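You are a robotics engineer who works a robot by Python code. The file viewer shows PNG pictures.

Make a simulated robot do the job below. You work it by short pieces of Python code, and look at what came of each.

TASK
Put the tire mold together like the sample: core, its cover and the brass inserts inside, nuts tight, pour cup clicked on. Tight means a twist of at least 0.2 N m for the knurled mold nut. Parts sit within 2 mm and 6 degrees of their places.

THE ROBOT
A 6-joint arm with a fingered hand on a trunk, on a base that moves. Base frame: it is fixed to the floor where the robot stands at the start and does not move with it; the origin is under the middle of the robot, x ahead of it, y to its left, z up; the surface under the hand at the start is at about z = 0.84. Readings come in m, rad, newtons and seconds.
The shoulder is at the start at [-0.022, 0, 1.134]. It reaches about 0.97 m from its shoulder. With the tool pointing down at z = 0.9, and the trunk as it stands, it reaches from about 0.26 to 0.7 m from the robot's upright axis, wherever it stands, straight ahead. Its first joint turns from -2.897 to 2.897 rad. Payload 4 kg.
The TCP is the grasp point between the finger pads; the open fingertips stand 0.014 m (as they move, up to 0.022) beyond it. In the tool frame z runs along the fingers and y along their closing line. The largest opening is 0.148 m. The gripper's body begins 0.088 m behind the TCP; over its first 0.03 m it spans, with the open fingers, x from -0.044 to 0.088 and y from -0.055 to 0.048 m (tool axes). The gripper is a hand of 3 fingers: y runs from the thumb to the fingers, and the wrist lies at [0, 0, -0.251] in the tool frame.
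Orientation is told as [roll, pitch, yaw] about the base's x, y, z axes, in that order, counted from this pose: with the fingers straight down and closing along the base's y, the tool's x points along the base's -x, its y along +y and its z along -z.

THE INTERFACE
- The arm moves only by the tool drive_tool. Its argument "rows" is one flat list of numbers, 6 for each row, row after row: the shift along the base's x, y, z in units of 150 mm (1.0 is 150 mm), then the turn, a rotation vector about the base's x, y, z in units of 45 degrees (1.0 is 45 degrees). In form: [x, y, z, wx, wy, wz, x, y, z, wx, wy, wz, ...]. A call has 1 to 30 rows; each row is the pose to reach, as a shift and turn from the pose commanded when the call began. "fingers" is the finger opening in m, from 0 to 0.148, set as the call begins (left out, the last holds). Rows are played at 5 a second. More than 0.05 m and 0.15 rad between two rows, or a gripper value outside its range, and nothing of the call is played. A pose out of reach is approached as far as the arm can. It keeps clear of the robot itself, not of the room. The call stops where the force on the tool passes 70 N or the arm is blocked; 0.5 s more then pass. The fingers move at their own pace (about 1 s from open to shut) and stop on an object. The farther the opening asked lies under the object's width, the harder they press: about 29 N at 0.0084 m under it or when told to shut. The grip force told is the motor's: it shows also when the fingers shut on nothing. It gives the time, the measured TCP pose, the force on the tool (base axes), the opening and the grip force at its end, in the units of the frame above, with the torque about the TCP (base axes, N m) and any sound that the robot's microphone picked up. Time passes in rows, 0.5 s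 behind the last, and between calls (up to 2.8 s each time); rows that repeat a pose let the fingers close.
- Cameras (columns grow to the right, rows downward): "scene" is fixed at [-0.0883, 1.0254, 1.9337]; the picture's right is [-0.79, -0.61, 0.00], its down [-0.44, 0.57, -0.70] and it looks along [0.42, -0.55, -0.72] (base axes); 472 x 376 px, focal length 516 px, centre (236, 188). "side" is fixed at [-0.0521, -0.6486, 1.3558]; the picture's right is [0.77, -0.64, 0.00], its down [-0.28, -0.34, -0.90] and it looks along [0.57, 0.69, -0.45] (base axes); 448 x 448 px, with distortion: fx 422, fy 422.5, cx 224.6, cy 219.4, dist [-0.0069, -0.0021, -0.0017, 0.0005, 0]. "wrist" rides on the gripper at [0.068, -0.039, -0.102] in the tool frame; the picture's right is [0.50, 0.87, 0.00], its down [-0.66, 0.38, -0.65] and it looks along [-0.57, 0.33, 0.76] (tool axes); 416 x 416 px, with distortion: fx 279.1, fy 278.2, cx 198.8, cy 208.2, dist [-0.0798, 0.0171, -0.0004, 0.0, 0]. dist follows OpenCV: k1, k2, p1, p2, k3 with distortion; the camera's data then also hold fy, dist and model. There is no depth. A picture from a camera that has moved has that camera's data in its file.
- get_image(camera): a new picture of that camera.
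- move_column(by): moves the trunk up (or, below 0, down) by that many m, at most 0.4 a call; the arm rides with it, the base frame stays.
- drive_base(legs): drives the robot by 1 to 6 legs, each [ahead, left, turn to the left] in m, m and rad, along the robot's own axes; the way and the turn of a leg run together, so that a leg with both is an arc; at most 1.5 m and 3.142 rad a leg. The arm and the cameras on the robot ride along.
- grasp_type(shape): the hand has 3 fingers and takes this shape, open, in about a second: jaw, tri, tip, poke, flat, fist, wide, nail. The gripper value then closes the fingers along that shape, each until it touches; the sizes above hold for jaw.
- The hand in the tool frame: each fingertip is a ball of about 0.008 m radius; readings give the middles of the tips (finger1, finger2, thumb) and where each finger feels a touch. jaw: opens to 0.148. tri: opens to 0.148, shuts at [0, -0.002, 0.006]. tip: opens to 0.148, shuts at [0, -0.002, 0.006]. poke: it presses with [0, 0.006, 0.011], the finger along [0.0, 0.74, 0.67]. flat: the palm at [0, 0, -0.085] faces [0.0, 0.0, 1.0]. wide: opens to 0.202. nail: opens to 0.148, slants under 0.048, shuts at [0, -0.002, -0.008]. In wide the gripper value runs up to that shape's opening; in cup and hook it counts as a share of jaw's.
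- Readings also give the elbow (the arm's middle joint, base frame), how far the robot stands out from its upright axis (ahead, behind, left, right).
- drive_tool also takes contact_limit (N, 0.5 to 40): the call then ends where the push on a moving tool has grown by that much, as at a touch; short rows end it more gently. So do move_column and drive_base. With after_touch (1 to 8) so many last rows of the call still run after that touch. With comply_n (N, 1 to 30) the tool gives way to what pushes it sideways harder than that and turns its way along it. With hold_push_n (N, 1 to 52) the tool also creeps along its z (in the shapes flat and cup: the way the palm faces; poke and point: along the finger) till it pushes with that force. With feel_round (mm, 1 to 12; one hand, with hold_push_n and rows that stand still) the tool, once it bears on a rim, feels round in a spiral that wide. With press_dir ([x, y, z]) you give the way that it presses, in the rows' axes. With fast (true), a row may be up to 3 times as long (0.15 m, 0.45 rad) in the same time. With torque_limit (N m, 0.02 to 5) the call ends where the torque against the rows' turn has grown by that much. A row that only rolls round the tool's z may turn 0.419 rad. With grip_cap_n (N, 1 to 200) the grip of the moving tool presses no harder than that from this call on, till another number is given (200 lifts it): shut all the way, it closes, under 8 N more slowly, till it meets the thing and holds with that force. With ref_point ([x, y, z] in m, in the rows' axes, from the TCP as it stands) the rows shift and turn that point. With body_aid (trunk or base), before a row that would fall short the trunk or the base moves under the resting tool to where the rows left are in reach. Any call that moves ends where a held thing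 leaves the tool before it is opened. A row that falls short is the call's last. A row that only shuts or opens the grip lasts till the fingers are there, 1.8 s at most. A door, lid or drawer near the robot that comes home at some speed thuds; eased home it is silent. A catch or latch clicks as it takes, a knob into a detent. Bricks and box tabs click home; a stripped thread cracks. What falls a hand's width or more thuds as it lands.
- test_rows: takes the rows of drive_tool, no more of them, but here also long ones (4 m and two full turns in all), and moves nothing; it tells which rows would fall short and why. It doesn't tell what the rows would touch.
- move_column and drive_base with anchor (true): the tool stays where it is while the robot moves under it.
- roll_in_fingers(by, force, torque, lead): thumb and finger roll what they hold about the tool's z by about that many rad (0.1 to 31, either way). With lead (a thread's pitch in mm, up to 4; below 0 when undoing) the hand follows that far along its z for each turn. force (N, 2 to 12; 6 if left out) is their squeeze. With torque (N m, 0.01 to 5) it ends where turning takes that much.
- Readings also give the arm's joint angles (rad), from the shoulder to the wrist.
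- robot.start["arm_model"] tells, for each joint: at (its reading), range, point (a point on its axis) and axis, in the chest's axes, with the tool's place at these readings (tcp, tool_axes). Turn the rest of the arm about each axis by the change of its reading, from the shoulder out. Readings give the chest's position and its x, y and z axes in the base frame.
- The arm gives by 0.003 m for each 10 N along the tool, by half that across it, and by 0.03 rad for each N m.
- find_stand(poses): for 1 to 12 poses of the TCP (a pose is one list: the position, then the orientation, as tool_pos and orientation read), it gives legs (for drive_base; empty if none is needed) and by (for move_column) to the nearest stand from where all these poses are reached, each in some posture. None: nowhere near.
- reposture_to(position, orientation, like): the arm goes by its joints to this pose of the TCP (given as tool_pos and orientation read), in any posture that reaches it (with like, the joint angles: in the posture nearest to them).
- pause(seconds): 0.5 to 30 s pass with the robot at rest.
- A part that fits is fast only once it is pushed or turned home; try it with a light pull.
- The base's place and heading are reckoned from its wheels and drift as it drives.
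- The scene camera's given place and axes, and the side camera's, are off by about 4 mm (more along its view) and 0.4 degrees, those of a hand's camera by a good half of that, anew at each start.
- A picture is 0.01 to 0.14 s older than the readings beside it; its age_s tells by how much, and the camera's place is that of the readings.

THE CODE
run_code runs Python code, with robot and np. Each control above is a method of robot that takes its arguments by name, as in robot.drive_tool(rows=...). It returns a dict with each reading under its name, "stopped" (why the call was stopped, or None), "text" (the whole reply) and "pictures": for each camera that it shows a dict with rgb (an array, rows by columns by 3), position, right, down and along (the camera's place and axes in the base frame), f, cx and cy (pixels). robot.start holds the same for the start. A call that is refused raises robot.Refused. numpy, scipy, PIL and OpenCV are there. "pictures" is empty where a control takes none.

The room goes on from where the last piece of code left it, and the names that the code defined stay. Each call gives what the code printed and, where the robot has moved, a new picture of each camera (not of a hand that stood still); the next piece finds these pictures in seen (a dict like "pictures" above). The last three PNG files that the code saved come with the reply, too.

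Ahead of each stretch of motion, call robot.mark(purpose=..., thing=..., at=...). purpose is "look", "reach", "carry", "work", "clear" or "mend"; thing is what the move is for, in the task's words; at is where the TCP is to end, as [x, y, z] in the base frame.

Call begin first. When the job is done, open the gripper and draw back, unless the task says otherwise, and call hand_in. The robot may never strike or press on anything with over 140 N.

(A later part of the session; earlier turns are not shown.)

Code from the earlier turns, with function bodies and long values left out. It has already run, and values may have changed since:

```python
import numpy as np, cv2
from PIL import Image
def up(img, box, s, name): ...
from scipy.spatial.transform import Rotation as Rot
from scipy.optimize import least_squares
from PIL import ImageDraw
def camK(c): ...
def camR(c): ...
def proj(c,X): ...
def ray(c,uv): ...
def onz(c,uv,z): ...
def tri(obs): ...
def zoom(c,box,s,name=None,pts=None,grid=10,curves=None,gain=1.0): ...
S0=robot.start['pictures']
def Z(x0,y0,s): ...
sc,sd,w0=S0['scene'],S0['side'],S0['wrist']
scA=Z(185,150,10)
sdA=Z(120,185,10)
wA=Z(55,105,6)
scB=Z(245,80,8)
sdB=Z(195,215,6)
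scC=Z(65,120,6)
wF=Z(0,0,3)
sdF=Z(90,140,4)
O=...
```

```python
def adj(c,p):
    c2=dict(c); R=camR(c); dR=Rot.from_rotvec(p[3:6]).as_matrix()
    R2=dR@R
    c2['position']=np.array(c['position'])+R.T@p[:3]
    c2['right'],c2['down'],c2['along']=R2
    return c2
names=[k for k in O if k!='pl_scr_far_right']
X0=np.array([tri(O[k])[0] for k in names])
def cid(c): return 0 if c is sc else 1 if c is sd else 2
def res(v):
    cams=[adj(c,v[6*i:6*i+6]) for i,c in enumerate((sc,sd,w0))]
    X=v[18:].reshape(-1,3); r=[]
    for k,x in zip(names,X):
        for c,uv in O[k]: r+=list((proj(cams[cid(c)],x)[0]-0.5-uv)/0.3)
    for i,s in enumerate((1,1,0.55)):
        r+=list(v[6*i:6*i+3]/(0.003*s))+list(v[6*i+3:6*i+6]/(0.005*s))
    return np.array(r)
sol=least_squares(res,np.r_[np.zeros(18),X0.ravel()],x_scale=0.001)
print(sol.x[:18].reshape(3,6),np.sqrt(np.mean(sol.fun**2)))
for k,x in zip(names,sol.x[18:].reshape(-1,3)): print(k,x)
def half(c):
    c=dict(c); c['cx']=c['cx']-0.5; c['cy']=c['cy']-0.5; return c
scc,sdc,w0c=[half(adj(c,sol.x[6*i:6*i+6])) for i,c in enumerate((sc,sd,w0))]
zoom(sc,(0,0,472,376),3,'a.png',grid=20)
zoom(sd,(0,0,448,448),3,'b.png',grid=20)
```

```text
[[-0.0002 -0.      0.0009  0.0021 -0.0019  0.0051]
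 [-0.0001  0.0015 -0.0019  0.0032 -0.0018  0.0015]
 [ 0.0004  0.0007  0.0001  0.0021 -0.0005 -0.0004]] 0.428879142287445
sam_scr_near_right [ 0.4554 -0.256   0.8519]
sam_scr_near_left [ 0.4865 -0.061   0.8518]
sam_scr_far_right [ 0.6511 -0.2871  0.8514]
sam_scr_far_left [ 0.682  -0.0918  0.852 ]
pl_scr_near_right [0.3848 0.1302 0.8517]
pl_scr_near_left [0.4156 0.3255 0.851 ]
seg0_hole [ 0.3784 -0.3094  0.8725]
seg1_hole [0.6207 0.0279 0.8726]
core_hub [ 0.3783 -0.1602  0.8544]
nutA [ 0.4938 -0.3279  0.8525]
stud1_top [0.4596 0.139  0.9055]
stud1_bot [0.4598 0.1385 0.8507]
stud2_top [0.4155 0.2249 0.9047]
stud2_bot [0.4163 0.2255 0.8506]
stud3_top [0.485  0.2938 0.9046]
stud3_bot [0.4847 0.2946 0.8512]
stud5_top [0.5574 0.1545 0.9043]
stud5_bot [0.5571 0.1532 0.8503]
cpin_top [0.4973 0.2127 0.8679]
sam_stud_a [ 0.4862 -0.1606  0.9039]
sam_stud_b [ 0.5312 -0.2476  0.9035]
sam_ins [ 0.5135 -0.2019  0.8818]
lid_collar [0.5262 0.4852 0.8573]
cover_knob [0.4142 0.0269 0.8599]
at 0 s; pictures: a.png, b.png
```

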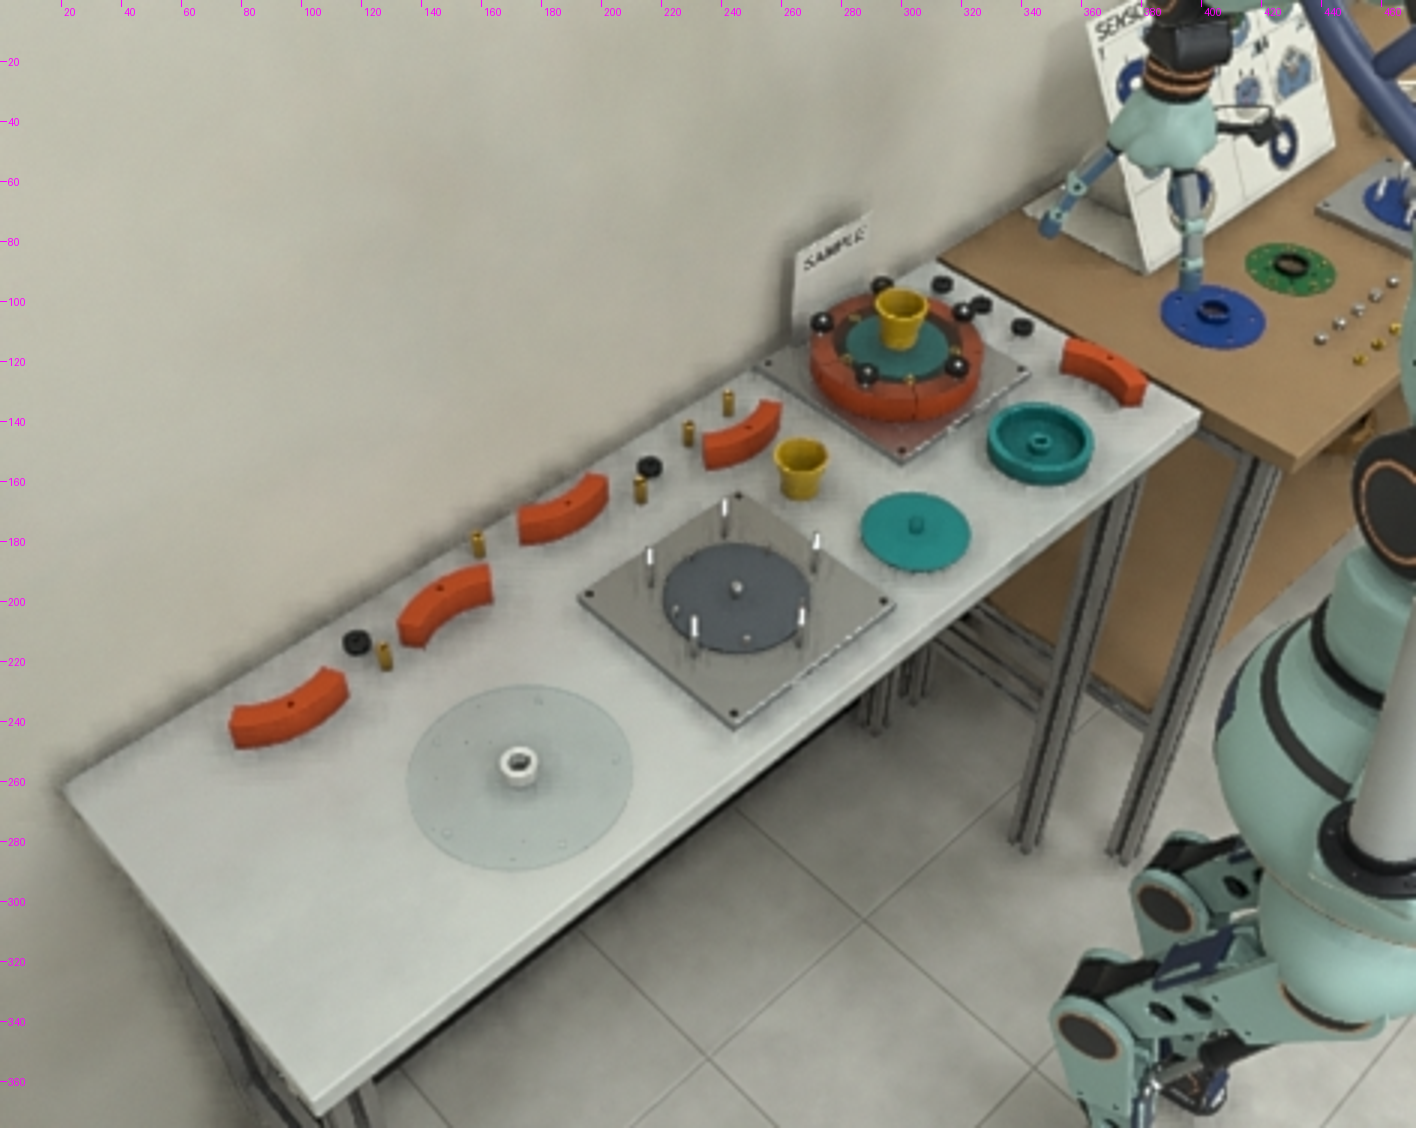

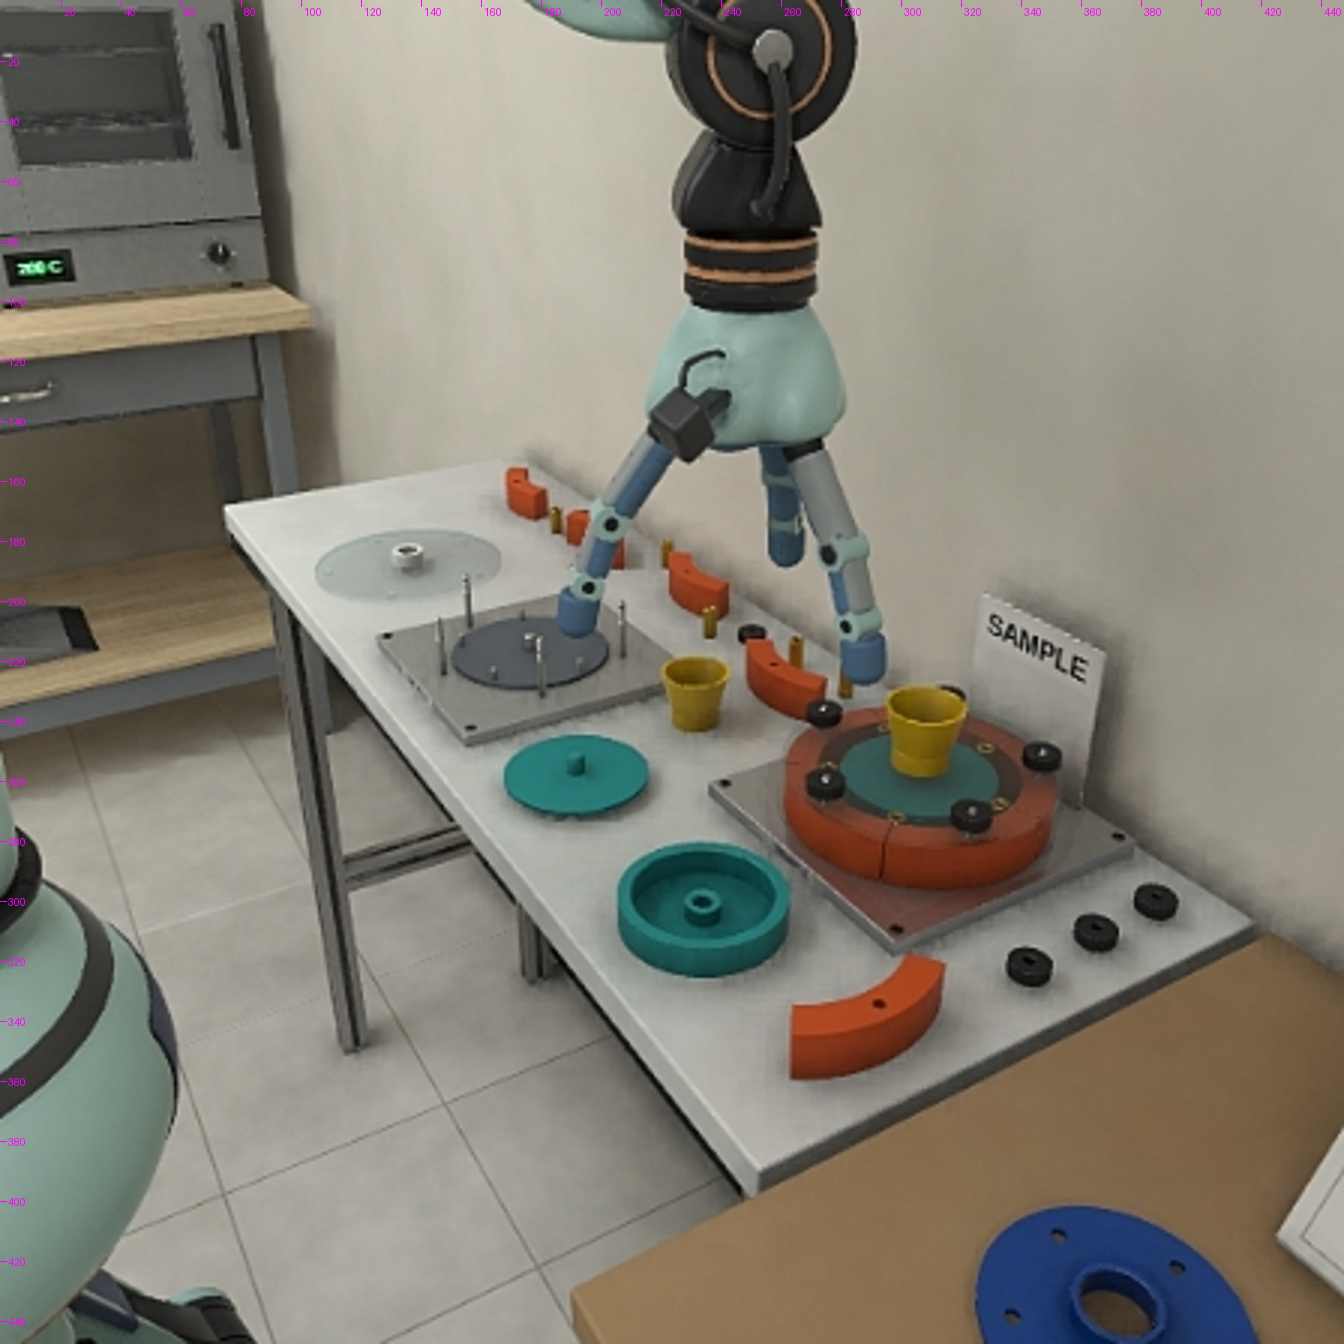

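```python
F3=Z(0,0,3)
def T2(a,b): return tri([(scc,a),(sdc,b)])
print('corner near right',T2(F3(1199,412),F3(757,1172)))
print('corner far right',T2(F3(934,257),F3(1253,920)))
print('corner near left',T2(F3(316,1101),F3(224,507)))
print('corner far left',T2(F3(62,790),F3(508,458)))
zt=0.841
for n,uv,z in [('ins1',scC(1067,106),zt),('ins2',scC(987,167),zt),('ins3',scC(892,282),zt),('ins4',scC(569,388),zt),('ins5',scC(383,614),zt),
  ('nutD',scC(909,210),zt+.011),('nutE',scC(323,560),zt+.011),('nutB',scB(657,168),zt+.011),('nutC',scB(553,114),zt+.011),
  ('seg2',scC(746,286),0.8725),('seg3',scC(489,456),0.8725),('seg4',scC(191,688),0.8725),('cup',scB(176,573),0.89)]:
    print(n,onz(scc,uv,z))
print('ins1 top',tri([(scc,scC(1066,66)),(w0c,wF(628,826))]))
print('ins2 top',tri([(scc,scC(987,127)),(w0c,wF(704,857)),(sdc,sdF(702,294))]))
print('ins3 top',tri([(scc,scC(889,238)),(w0c,wF(826,882)),(sdc,sdF(587,253))]))
print('cup top',tri([(scc,scB(176,573)),(w0c,wF(815,763)),(sdc,sdB(221,52))]))
print('sample cup top',tri([(scc,scB(445,169)),(w0c,wA(556,833)),(sdc,sdB(684,121))]))
print('sample ins',tri([(scc,scB(588,294)),(sdc,sdB(622,346)),(w0c,wA(570,482))]))
print('sample ins',tri([(scc,scB(467,371)),(sdc,sdB(489,241)),(w0c,wA(822,632))]))
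print('pin',T2(scA(639,626),sdA(339,263)),T2(scA(826,495),sdA(445,374)),T2(scA(402,525),sdA(544,188)))
print('wall/table', onz(scc,[F3(480,527),F3(200,705),F3(700,392)],zt))
print('robot belly',T2(F3(1217,740),F3(178,1070)))
def circ(c3,r,n=120):
    a=np.linspace(0,2*np.pi,n,endpoint=False); return np.array(c3)+r*np.c_[np.cos(a),np.sin(a),0*a]
cc=[0.3783,-0.1602]
cur=[circ([*cc,0.865],0.0525),circ([*cc,0.865],0.0445),circ([*cc,0.841],0.0525),circ([0.4142,0.0269,0.847],0.0525)]
zoom(sdc,(160,235,275,335),10,'a.png',curves=[proj(sdc,c) for c in cur])
zoom(w0c,(170,45,360,225),6,'b.png',curves=[proj(w0c,c) for c in cur])
```

```text
corner near right (array([ 0.2719, -0.3279,  0.8365]), [array([0.29, 0.35]), array([ 0.74, -0.68])])
corner far right (array([ 0.6494, -0.3891,  0.8429]), [array([0.13, 0.37]), array([ 0.52, -0.54])])
corner near left (array([0.4479, 0.795 , 0.8367]), [array([-0.22, -0.32]), array([-0.2 ,  0.14])])
corner far left (array([0.82  , 0.7406, 0.8397]), [array([0.84, 1.6 ]), array([ 0.8 , -0.85])])
ins1 [[ 0.6736 -0.0079  0.841 ]]
ins2 [[0.6771 0.0578 0.841 ]]
ins3 [[0.6609 0.1569 0.841 ]]
ins4 [[0.7384 0.3132 0.841 ]]
ins5 [[0.7053 0.4717 0.841 ]]
nutD [[0.6806 0.1186 0.852 ]]
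nutE [[0.7429 0.4714 0.852 ]]
nutB [[ 0.5528 -0.3344  0.852 ]]
nutC [[ 0.6094 -0.3405  0.852 ]]
seg2 [[0.6944 0.2285 0.8725]]
seg3 [[0.7133 0.3892 0.8725]]
seg4 [[0.718  0.5689 0.8725]]
cup [[0.543  0.0452 0.89  ]]
ins1 top (array([ 0.6736, -0.0077,  0.867 ]), [array([0.24, 0.51]), array([-0.46,  0.79])])
ins2 top (array([0.677 , 0.0569, 0.8668]), [array([0.16, 0.38]), array([-0.23,  0.16]), array([ 0.13, -0.27])])
ins3 top (array([0.662 , 0.1551, 0.8666]), [array([0.38, 0.73]), array([-0.22,  0.59]), array([ 0.32, -0.25])])
cup top (array([0.5448, 0.0411, 0.885 ]), [array([0.21, 0.29]), array([-0.31,  0.62]), array([-0.02,  0.05])])
sample cup top (array([ 0.5689, -0.1745,  0.9364]), [array([0.04, 0.19]), array([-0.42,  0.21]), array([-0.09, -0.11])])
sample ins (array([ 0.5121, -0.2027,  0.8834]), [array([-0.01,  0.16]), array([ 0.1 , -0.37]), array([-0.18, -0.34])])
sample ins (array([ 0.5238, -0.1296,  0.8844]), [array([0.06, 0.12]), array([-0.07, -0.04]), array([-0.27,  0.22])])
pin (array([0.4535, 0.257 , 0.8658]), [array([-0.19, -0.28]), array([-0.26,  0.23])]) (array([0.4413, 0.1848, 0.865 ]), [array([-0.13, -0.19]), array([-0.19,  0.17])]) (array([0.5275, 0.2672, 0.8641]), [array([0.13, 0.21]), array([ 0.18, -0.17])])
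wall/table [[ 0.7642  0.2853  0.841 ]
 [ 0.8052  0.606   0.841 ]
 [ 0.7197 -0.0169  0.841 ]]
robot belly (array([0.0817, 0.0103, 0.7611]), [array([-1.75, -1.28]), array([-2.97,  1.75])])
at 0 s; pictures: a.png, b.png
```

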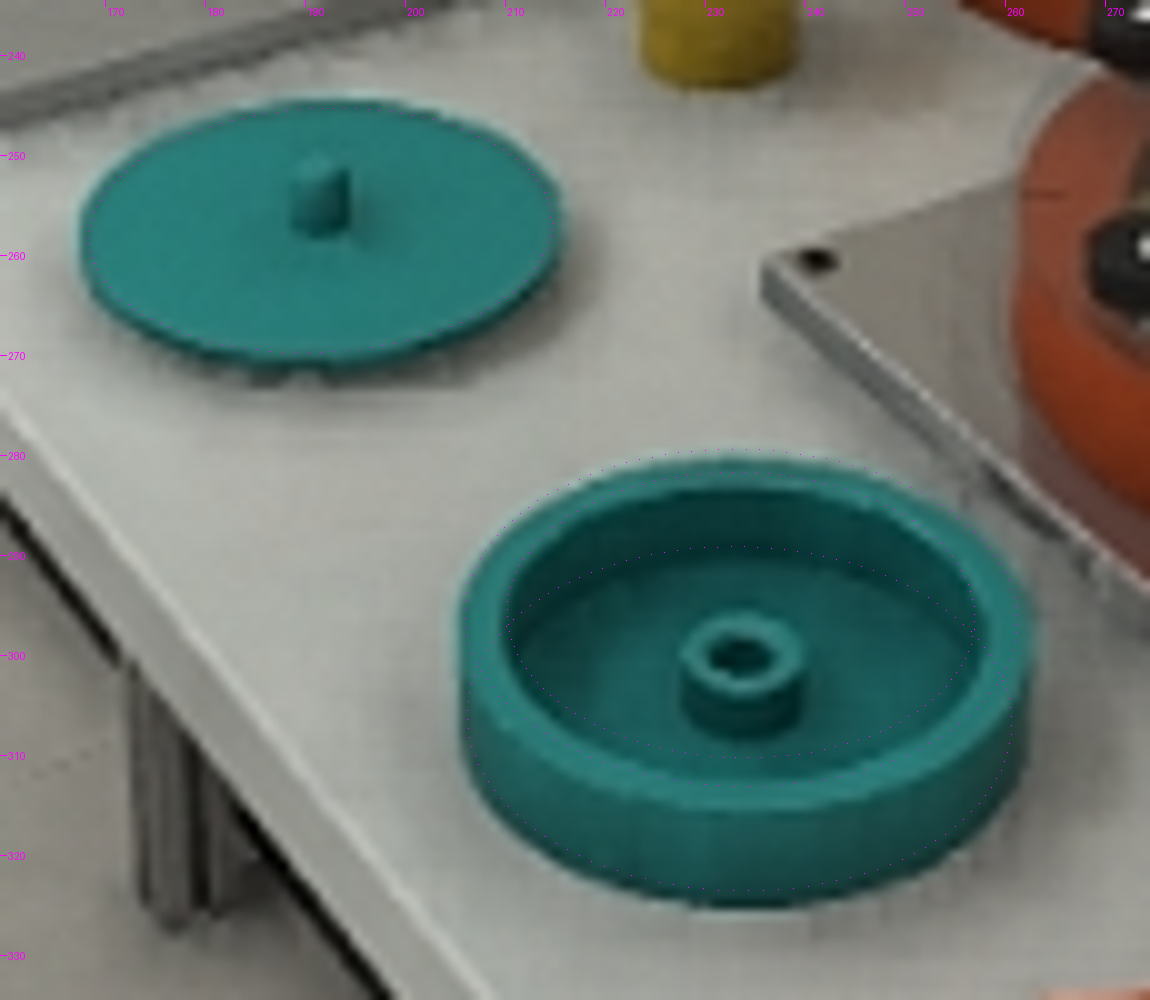

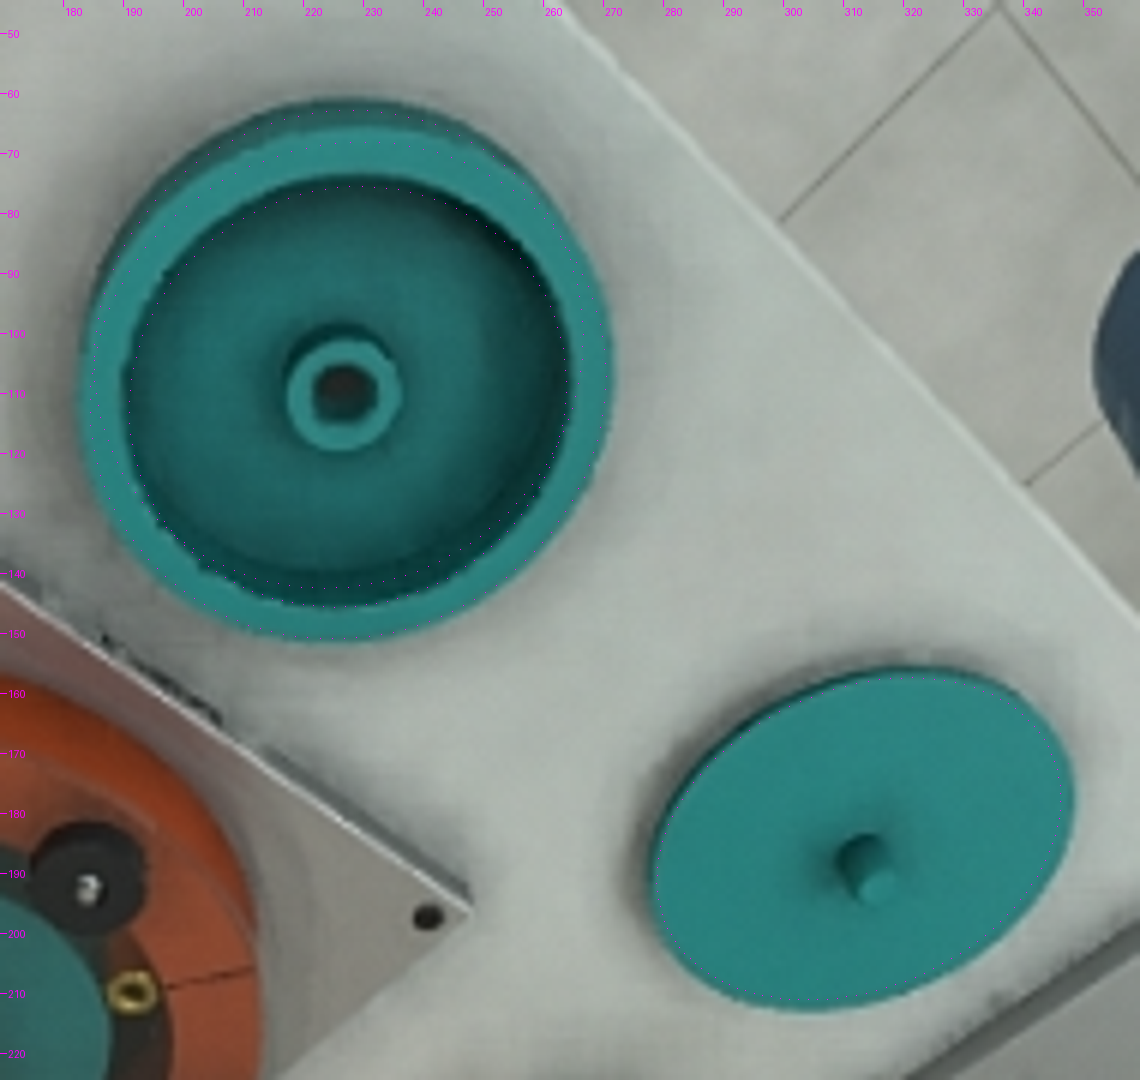

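```python
zoom(sc,(110,220,310,376),6,'a.png',gain=1.8)
zoom(sd,(60,130,270,420),4,'b.png',gain=1.8)
ta=np.deg2rad(-8.9)
ex=np.array([np.cos(ta),np.sin(ta),0]); ey=np.array([-np.sin(ta),np.cos(ta),0])
for n,p in dict(nr=[.2719,-.3279,0],fr=[.6494,-.3891,0],nl=[.4479,.795,0],fl=[.82,.7406,0],ins1=[.6736,-.0077,0],ins2=[.677,.057,0],ins3=[.662,.155,0],ins4=[.738,.313,0],ins5=[.705,.4717,0],nutD=[.6806,.1186,0],nutE=[.743,.471,0],seg1=[.6207,.028,0],seg2=[.694,.2285,0],seg3=[.713,.389,0],seg4=[.718,.569,0],nutC=[.609,-.3405,0],plate=[.4973,.2127,0],lid=[.526,.485,0]).items():
    print(n,round(ex@p,4),round(ey@p,4))
for p in ([0.6736,-0.0077,0.86],[0.662,0.155,0.86],[0.694,0.2285,0.86],[0.738,0.313,0.86],[0.718,0.569,0.86],[0.609,-0.34,0.85]):
    try:
        r=robot.find_stand(poses=[p+[0,0,0]]); print(p,r['text'])
    except Exception as e: print(e)
```

```text
nr 0.3194 -0.2819
fr 0.7018 -0.2839
nl 0.3195 0.8547
fl 0.6955 0.8585
ins1 0.6667 0.0966
ins2 0.66 0.1611
ins3 0.63 0.2556
ins4 0.6807 0.4234
ins5 0.6235 0.5751
nutD 0.6541 0.2225
nutE 0.6612 0.5803
seg1 0.6089 0.1237
seg2 0.6503 0.3331
seg3 0.6442 0.4946
seg4 0.6213 0.6732
nutC 0.6543 -0.2422
plate 0.4584 0.2871
lid 0.4446 0.5605
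[0.6736, -0.0077, 0.86] legs: [[0.15, 0.0, 0.0]]
by: 0.0
[0.662, 0.155, 0.86] legs: [[0.15, 0.0, 0.0]]
by: 0.0
[0.694, 0.2285, 0.86] legs: [[0.15, 0.15, 0.0]]
by: 0.0
[0.738, 0.313, 0.86] legs: [[0.225, 0.15, 0.0]]
by: 0.0
[0.718, 0.569, 0.86] legs: [[0.225, 0.3, 0.0]]
by: 0.0
[0.609, -0.34, 0.85] legs: [[0.15, 0.0, 0.0]]
by: 0.0
at 0 s; pictures: scene, wrist, side, a.png, b.png
```

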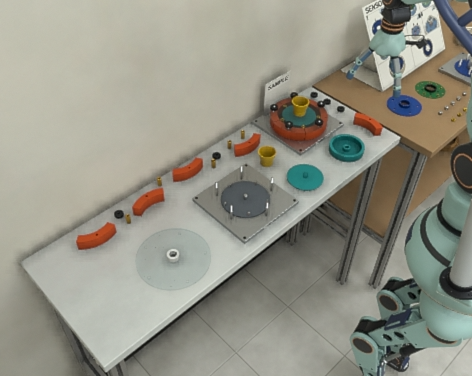

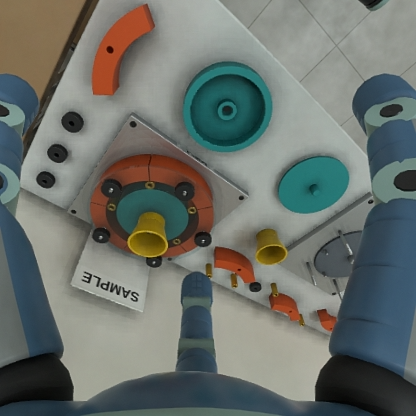

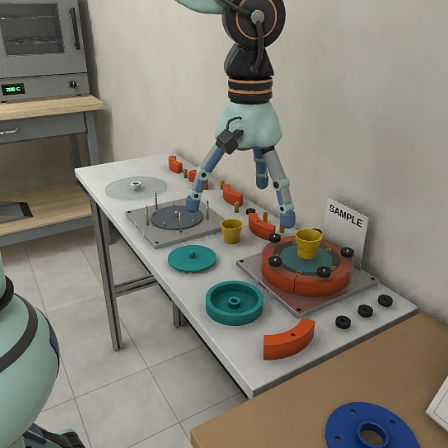

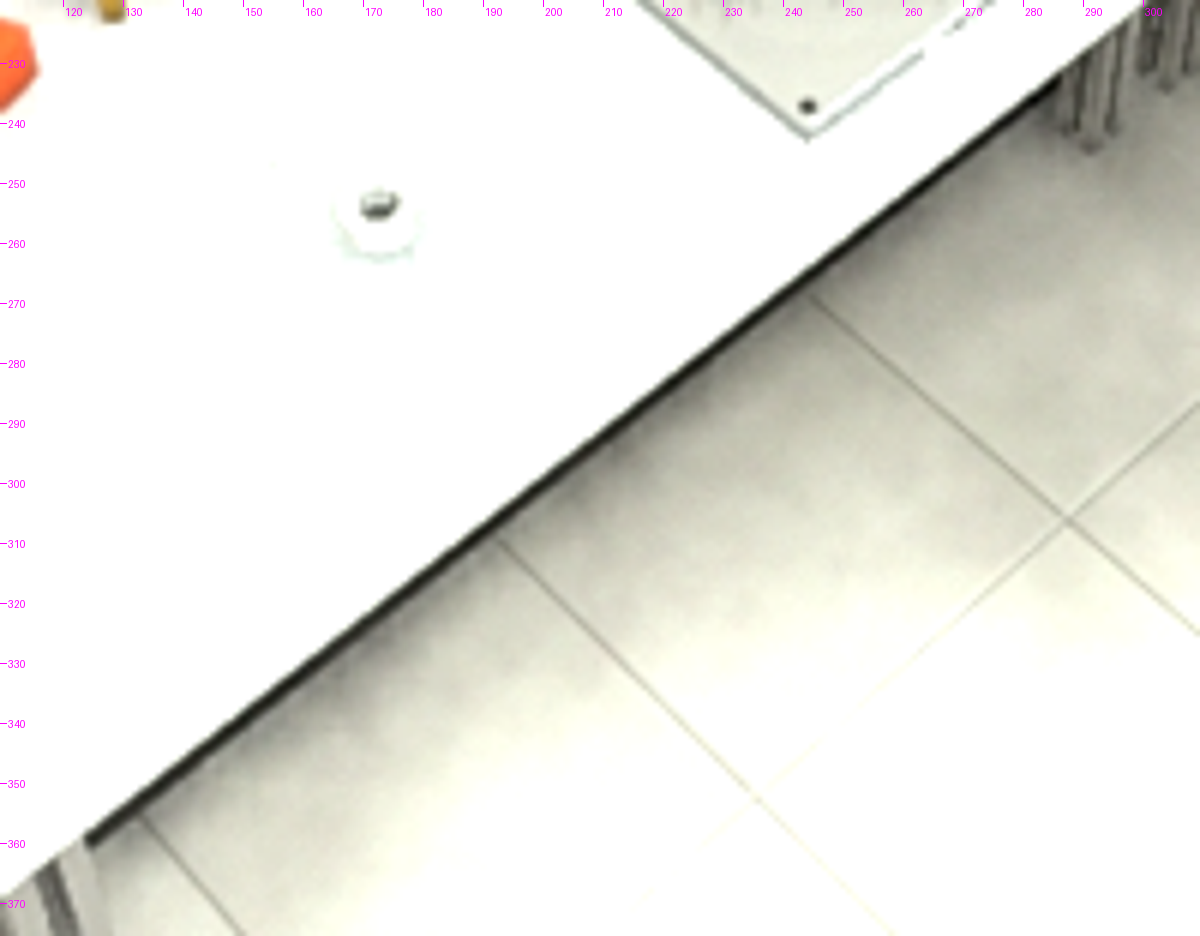

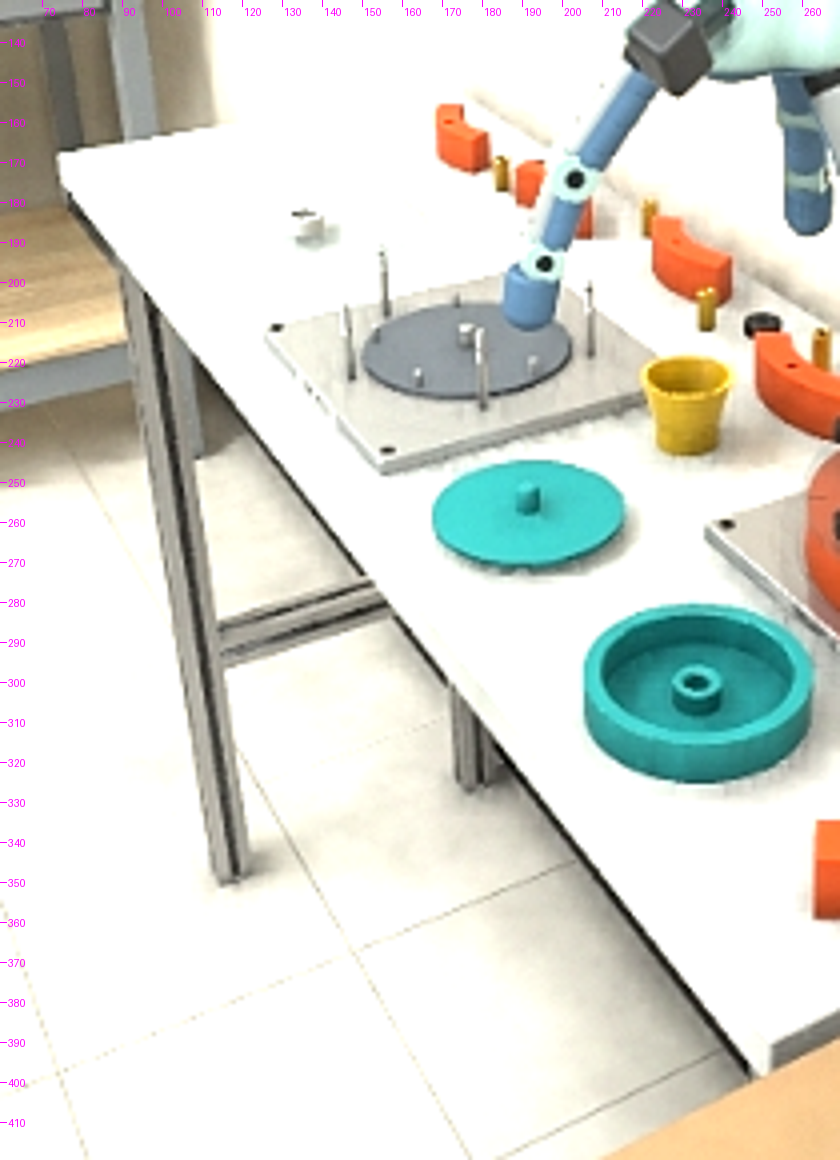

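```python
a=Z(110,220,6); b=Z(60,130,4)
for p in onz(scc,[a(140,815),a(500,533),a(810,290),a(1060,90)],0.0): print('scene',p,ex@p,ey@p)
for p in onz(sdc,[b(190,358),b(365,580),b(495,760),b(577,860),b(720,1048)],0.0): print('side',p,ex@p,ey@p)
print('leg rear', onz(scc,[a(1090,150)],0.0)@ex, onz(sdc,[b(468,793)],0)@ex, 'front', onz(sdc,[b(230,883)],0)@ex,onz(sdc,[b(230,883)],0)@ey, onz(scc,[F3(1028,853)],0)@ex,onz(scc,[F3(1028,853)],0)@ey)
print('brown corner', onz(scc,[F3(1292,455)],0.82), T2(F3(1292,455),F3(573,1292)), T2(F3(938,260),F3(1268,935)))
for k in seen: print(k, np.abs(seen[k]['rgb'].astype(float)-S0[k]['rgb']).mean(), seen[k]['position'])
r=robot.get_image(camera='wrist'); print(r.keys(), r['text'])
print(np.abs(r['pictures']['wrist']['rgb'].astype(float)-seen['wrist']['rgb']).mean())
```

```text
scene [0.8021 0.5205 0.    ] 0.7119153124373467 0.6383284679488663
scene [ 0.7529  0.2154 -0.    ] 0.7105307283008412 0.32930122731114414
scene [ 0.7046 -0.0852  0.    ] 0.7092762773217763 0.024879709505602452
scene [ 0.6629 -0.3617  0.    ] 0.7109253548861509 -0.2548065661582446
side [1.0264 1.957  0.    ] 0.7112651893687322 2.0922294247418396
side [0.9042 1.1499 0.    ] 0.7154189218895071 1.275982824139164
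side [0.8255 0.7144 0.    ] 0.7049929991662164 0.8334722198414053
side [0.7991 0.5153 0.    ] 0.7097717464332016 0.6327504556749277
side [0.7501 0.2178 0.    ] 0.7074120663542164 0.33120552762266264
leg rear [0.6539] [0.6516] front [0.3623] [0.7964] [0.3523] [-0.2296]
brown corner [[ 0.1688 -0.3451  0.82  ]] (array([ 0.162 , -0.3237,  0.8362]), [array([0.74, 0.66]), array([ 1.79, -1.53])]) (array([ 0.6498, -0.3993,  0.8351]), [array([-0.05, -0.15]), array([-0.21,  0.22])])
scene 0.8094873181872821 [-0.0883  1.0254  1.9337]
wrist 9.41430904832347 [ 0.2796 -0.2592  1.1961]
side 0.8009656010841837 [-0.0521 -0.6486  1.3558]
dict_keys(['stopped', 'text', 'taken', 'pictures']) taken
11.963173770340237
at 0 s; pictures: none, as the robot has not moved
```

```python
import time
t0=time.time()
def avgimg(cam,n=8):
    ps=[robot.get_image(camera=cam)['pictures'][cam] for i in range(n)]
    A=np.array([p['rgb'].astype(np.float32) for p in ps])
    return ps,A
ps,A=avgimg('wrist',6); print(time.time()-t0,[a.mean().round(1) for a in A],[p['position'] for p in ps][:3], (A/A.mean((1,2,3),keepdims=True)).std(0).mean()*A.mean())
Aw=A.mean(0)
ps,A=avgimg('scene',6); print([a.mean().round(1) for a in A],A.std(0).mean()); As=A.mean(0)
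ps,A=avgimg('side',6); print([a.mean().round(1) for a in A],A.std(0).mean()); Ad=A.mean(0)
def wallmap(c,img,u,vs,zs):
    V,Zz=np.meshgrid(vs,zs); X=u*ex+V[...,None]*ey+Zz[...,None]*np.array([0,0,1.])
    p=proj(c,X.reshape(-1,3)).reshape(*V.shape,2).astype(np.float32)
    return cv2.remap(img.mean(2),p[...,0],p[...,1],cv2.INTER_LINEAR,borderValue=np.nan)
vs=np.arange(0.9,-0.3,-0.003); zs=np.arange(1.3,0.84,-0.003)
ims=[]
for c,img in ((scc,As),(sdc,Ad),(w0c,Aw)):
    m=wallmap(c,img,0.72,vs,zs); m=np.nan_to_num(m,nan=150)
    h=cv2.GaussianBlur(m,(0,0),1.5)-cv2.GaussianBlur(m,(0,0),12)
    ims.append(np.clip(128+h*40,0,255))
Image.fromarray(np.vstack(ims).astype(np.uint8)).resize((1200,3*3*len(zs))).save('a.png')
```

```text
2.1253929138183594 [np.float32(125.0), np.float32(118.1), np.float32(107.4), np.float32(105.4), np.float32(116.2), np.float32(118.1)] [array([ 0.2796, -0.2592,  1.1961]), array([ 0.2796, -0.2592,  1.1961]), array([ 0.2796, -0.2592,  1.1961])] 0.73679346
[np.float32(143.2), np.float32(143.2), np.float32(143.2), np.float32(143.2), np.float32(143.2), np.float32(143.2)] 0.6701384
[np.float32(126.4), np.float32(126.4), np.float32(126.4), np.float32(126.4), np.float32(126.4), np.float32(126.4)] 0.6637135
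at 0 s; pictures: a.png
```

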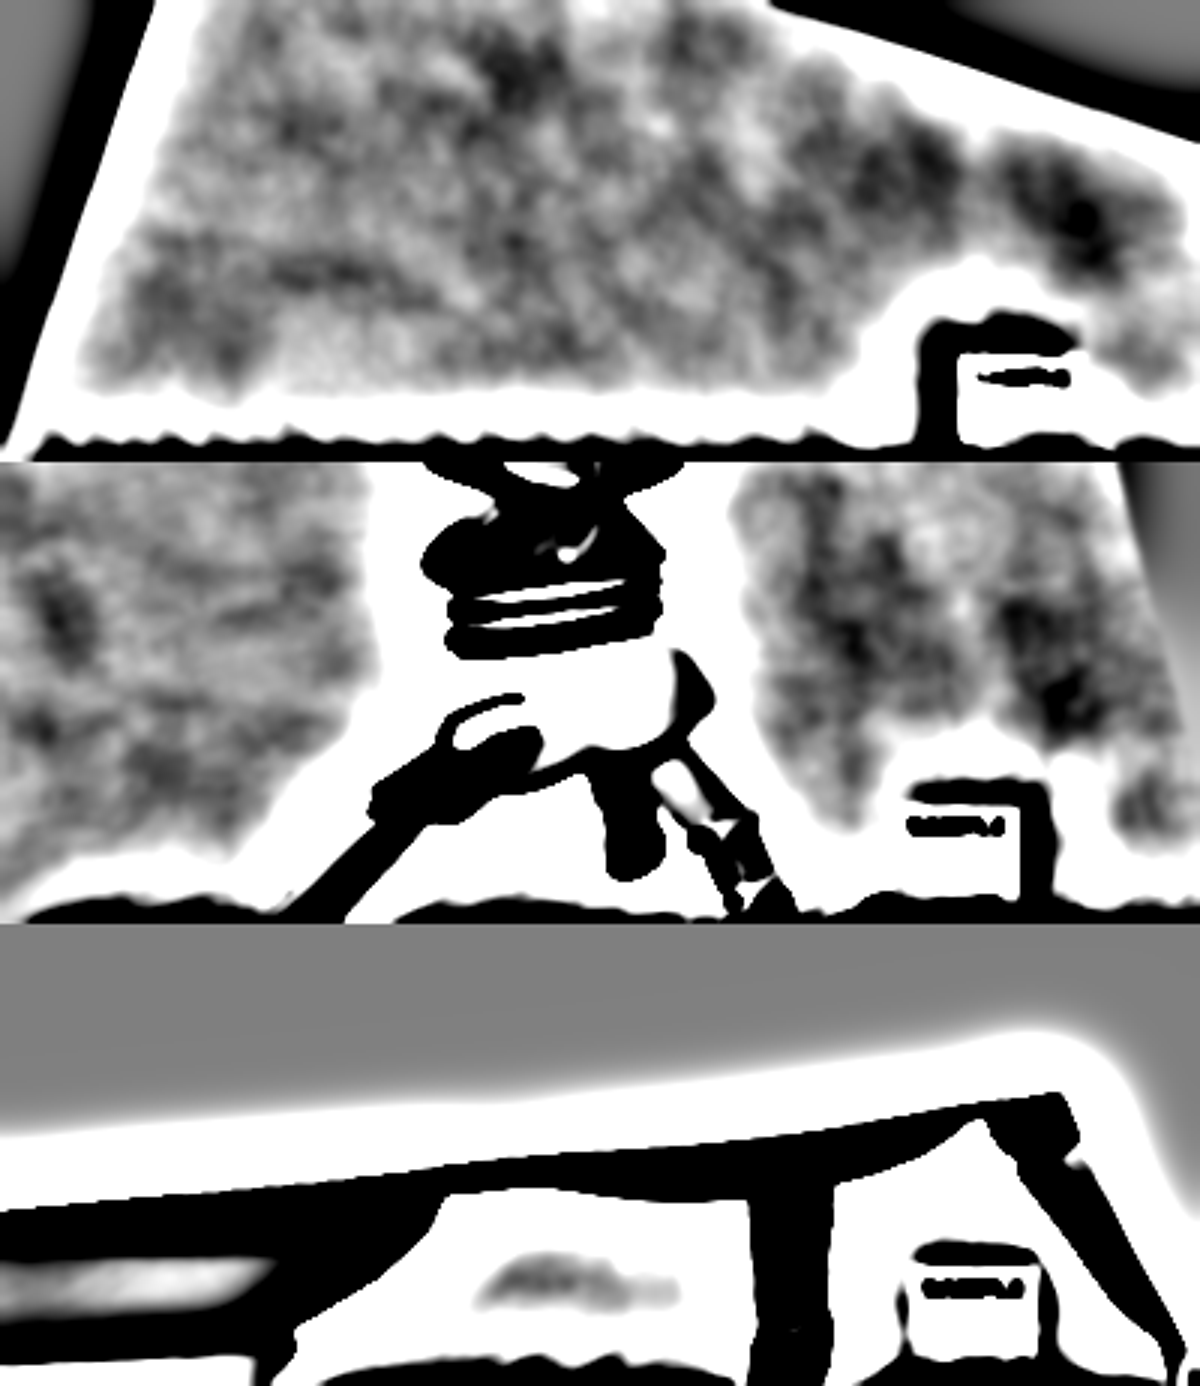

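```python
vs=np.arange(0.08,-0.22,-0.003); zs=np.arange(1.17,1.03,-0.003)
vs2=np.arange(0.75,0.56,-0.003); zs2=np.arange(1.28,1.05,-0.003)
for u in np.arange(0.69,0.76,0.005):
    out=[]
    for v_,z_ in ((vs,zs),(vs2,zs2)):
        hs=[]
        for c,img in ((scc,As),(sdc,Ad)):
            m=wallmap(c,img,u,v_,z_)
            h=cv2.GaussianBlur(m,(0,0),1.5)-cv2.GaussianBlur(m,(0,0),6); hs.append(h[4:-4,4:-4].ravel())
        out.append(np.corrcoef(*hs)[0,1])
    print(round(u,3),np.round(out,3))
```

```text
0.69 [0.146 0.189]
0.695 [0.183 0.209]
0.7 [0.209 0.197]
0.705 [0.259 0.273]
0.71 [0.413 0.418]
0.715 [0.588 0.604]
0.72 [0.537 0.588]
0.725 [0.314 0.328]
0.73 [0.097   nan]
0.735 [-0.063    nan]
0.74 [-0.165    nan]
0.745 [-0.176    nan]
0.75 [-0.122    nan]
0.755 [-0.059    nan]
0.76 [nan nan]
at 0 s; pictures: none, as the robot has not moved
```

```python
from scipy.ndimage import map_coordinates, gaussian_filter, gaussian_filter1d
R0=np.diag([-1.,1,-1])
def Rof(o): return Rot.from_euler('xyz',o).as_matrix()@R0
def Ryaw(deg,lean=0.0,leanaz=171.1):
    # lean: wrist leans toward azimuth leanaz
    a=np.deg2rad(leanaz); ax=np.array([-np.sin(a),np.cos(a),0])
    return Rot.from_rotvec(ax*np.deg2rad(lean)).as_matrix()@Rot.from_euler('z',deg,degrees=True).as_matrix()@R0
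last=robot.start
def pose(r=None):
    r=r or last; return np.array(r['tool_pos'],float),Rof(r['orientation'])
def tips(r=None):
    r=r or last; p,R=pose(r); return p+np.array(r['fingertips'])@R.T
def sphere_outline(c,X,rad,n=60):
    v=X-c['position']; v/=np.linalg.norm(v); a=np.cross(v,[0.3,0.2,1]); a/=np.linalg.norm(a); b=np.cross(v,a)
    t=np.linspace(0,2*np.pi,n); return proj(c,X+rad*(np.outer(np.cos(t),a)+np.outer(np.sin(t),b)))
print(robot.start['tool_pos'],robot.start['orientation'])
zoom(sdc,(170,90,310,240),8,'a.png',curves=[sphere_outline(sdc,t,0.008) for t in tips()])
zoom(w0c,(0,0,416,416),3,'b.png',curves=[sphere_outline(w0c,t,0.008,200) for t in tips()],grid=20)

def edgefit(views,model,p0,free=None,ws=(3,2,1.5,1.2),prior=None,minmag=4,verbose=True,scale=0.3):
    # model(p,c) -> list of (pts Nx3, tangents Nx3, polarity or None)
    p=np.array(p0,float); free=np.arange(len(p)) if free is None else np.array(free)
    imgs=[gaussian_filter(c['rgb'].astype(float),(0.5,0.5,0)) for c in views]
    for w in ws:
        obs=[]
        for c,img in zip(views,imgs):
            for j,(X,Tn,pol) in enumerate(model(p,c)):
                if len(X)==0: continue
                uv=proj(c,X); t=proj(c,X+1e-5*Tn)-uv; t/=np.linalg.norm(t,axis=1,keepdims=True)+1e-12
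                n=np.c_[t[:,1],-t[:,0]]
                s=np.arange(-w-1,w+1.01,0.1)
                q=uv[:,None]+s[None,:,None]*n[:,None]
                prof=np.stack([map_coordinates(img[...,k],[q[...,1],q[...,0]],order=3,mode='nearest',prefilter=True) for k in range(3)],-1)
                g=gaussian_filter1d(prof,3,axis=1,order=1)*10
                mag=np.linalg.norm(g,axis=2) if pol is None else np.maximum(g@(np.array(pol,float)/np.linalg.norm(pol)),0)
                mm=mag[:,10:-10]; i=mm.argmax(1); m=mm.max(1)
                H,W=img.shape[:2]
                ok=(i>0)&(i<mm.shape[1]-1)&(m>minmag)&(uv[:,0]>3)&(uv[:,1]>3)&(uv[:,0]<W-4)&(uv[:,1]<H-4)
                if 'mask' in c: ok&=c['mask'][np.clip(uv[:,1].round().astype(int),0,H-1),np.clip(uv[:,0].round().astype(int),0,W-1)]
                e=uv+s[10:-10][i][:,None]*n
                obs.append((c,j,ok,e,n))
        pf=p.copy()
        def rs(v):
            pp=pf.copy(); pp[free]=v; out=[]; cache={}
            for c,j,ok,e,n in obs:
                if id(c) not in cache: cache[id(c)]=model(pp,c,pf) if model.__code__.co_argcount>2 else model(pp,c)
                X=cache[id(c)][j][0]
                out.append(((proj(c,X)-e)*n).sum(1)[ok])
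            if prior is not None: out.append(np.atleast_1d(prior(pp)))
            return np.concatenate(out)
        s_=least_squares(rs,p[free],loss='cauchy',f_scale=scale,x_scale=0.001,diff_step=None)
        p[free]=s_.x
    if verbose:
        J=s_.jac; 
        try: sdv=np.sqrt(np.diag(np.linalg.inv(J.T@J)))*0.25
        except Exception: sdv=None
        print('fit',np.round(p,5),'n',len(s_.fun),'med',np.round(np.median(np.abs(s_.fun)),3),'sd mm',None if sdv is None else np.round(sdv*1000,2))
    return p,obs
def arc(cen,r,a0=0,a1=360,n=60,pol=None,R=None):
    a=np.deg2rad(np.linspace(a0,a1,n,endpoint=False)+(a1-a0)/n/2)
    U=np.c_[np.cos(a),np.sin(a),0*a]; T=np.c_[-np.sin(a),np.cos(a),0*a]
    if R is not None: U=U@R.T; T=T@R.T
    return (np.array(cen)+r*U,T,pol)
def azto(c,xy): d=np.array(c['position'][:2])-np.array(xy[:2]); return np.rad2deg(np.arctan2(d[1],d[0]))
def showfit(c,model,p,name,s=None,obs=None,pad=12,gain=1.0):
    cur=[proj(c,X) for X,_,_ in model(p,c) if len(X)]; al=np.vstack(cur)
    lo=np.maximum(al.min(0)-pad,0); hi=np.minimum(al.max(0)+pad,c['rgb'].shape[1::-1])
    s=s or int(max(2,min(14,1000//max(hi-lo))))
    im=zoom(c,(*lo,*hi),s,gain=gain); d=ImageDraw.Draw(im)
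    for u,v in al:
        a,b=(u-int(lo[0])+.5)*s,(v-int(lo[1])+.5)*s; d.ellipse([a-1,b-1,a+1,b+1],fill=(255,0,255))
    if name: im.save(name)
    return im
def m_core(p,c):
    x,y,zt,ro,ri,zb,zh,rh,rb=p; az=azto(c,(0.3783,-0.16))
    return [arc((x,y,zt),ro),arc((x,y,zt),ri),arc((x,y,zb),ro,az-55,az+55,20),arc((x,y,zh),rh,n=30),arc((x,y,zh),rb,n=20)]
pc,_=edgefit([w0c,sdc,scc],m_core,[0.3783,-0.1602,0.864,0.0538,0.0458,0.840,0.8544,0.011,0.006],ws=(1.5,1.2,1))
showfit(sdc,m_core,pc,'c.png')
```

```text
[0.3487, -0.2195, 1.0954] [-0.002, 0.0, -0.002]
fit [ 0.3788 -0.16    0.861   0.0551  0.0462  0.8389  0.8541  0.0118  0.0066] n 547 med 0.194 sd mm [0.05 0.06 0.1  0.05 0.05 0.23 0.15 0.08 0.1 ]
at 0 s; pictures: a.png, b.png, c.png
```

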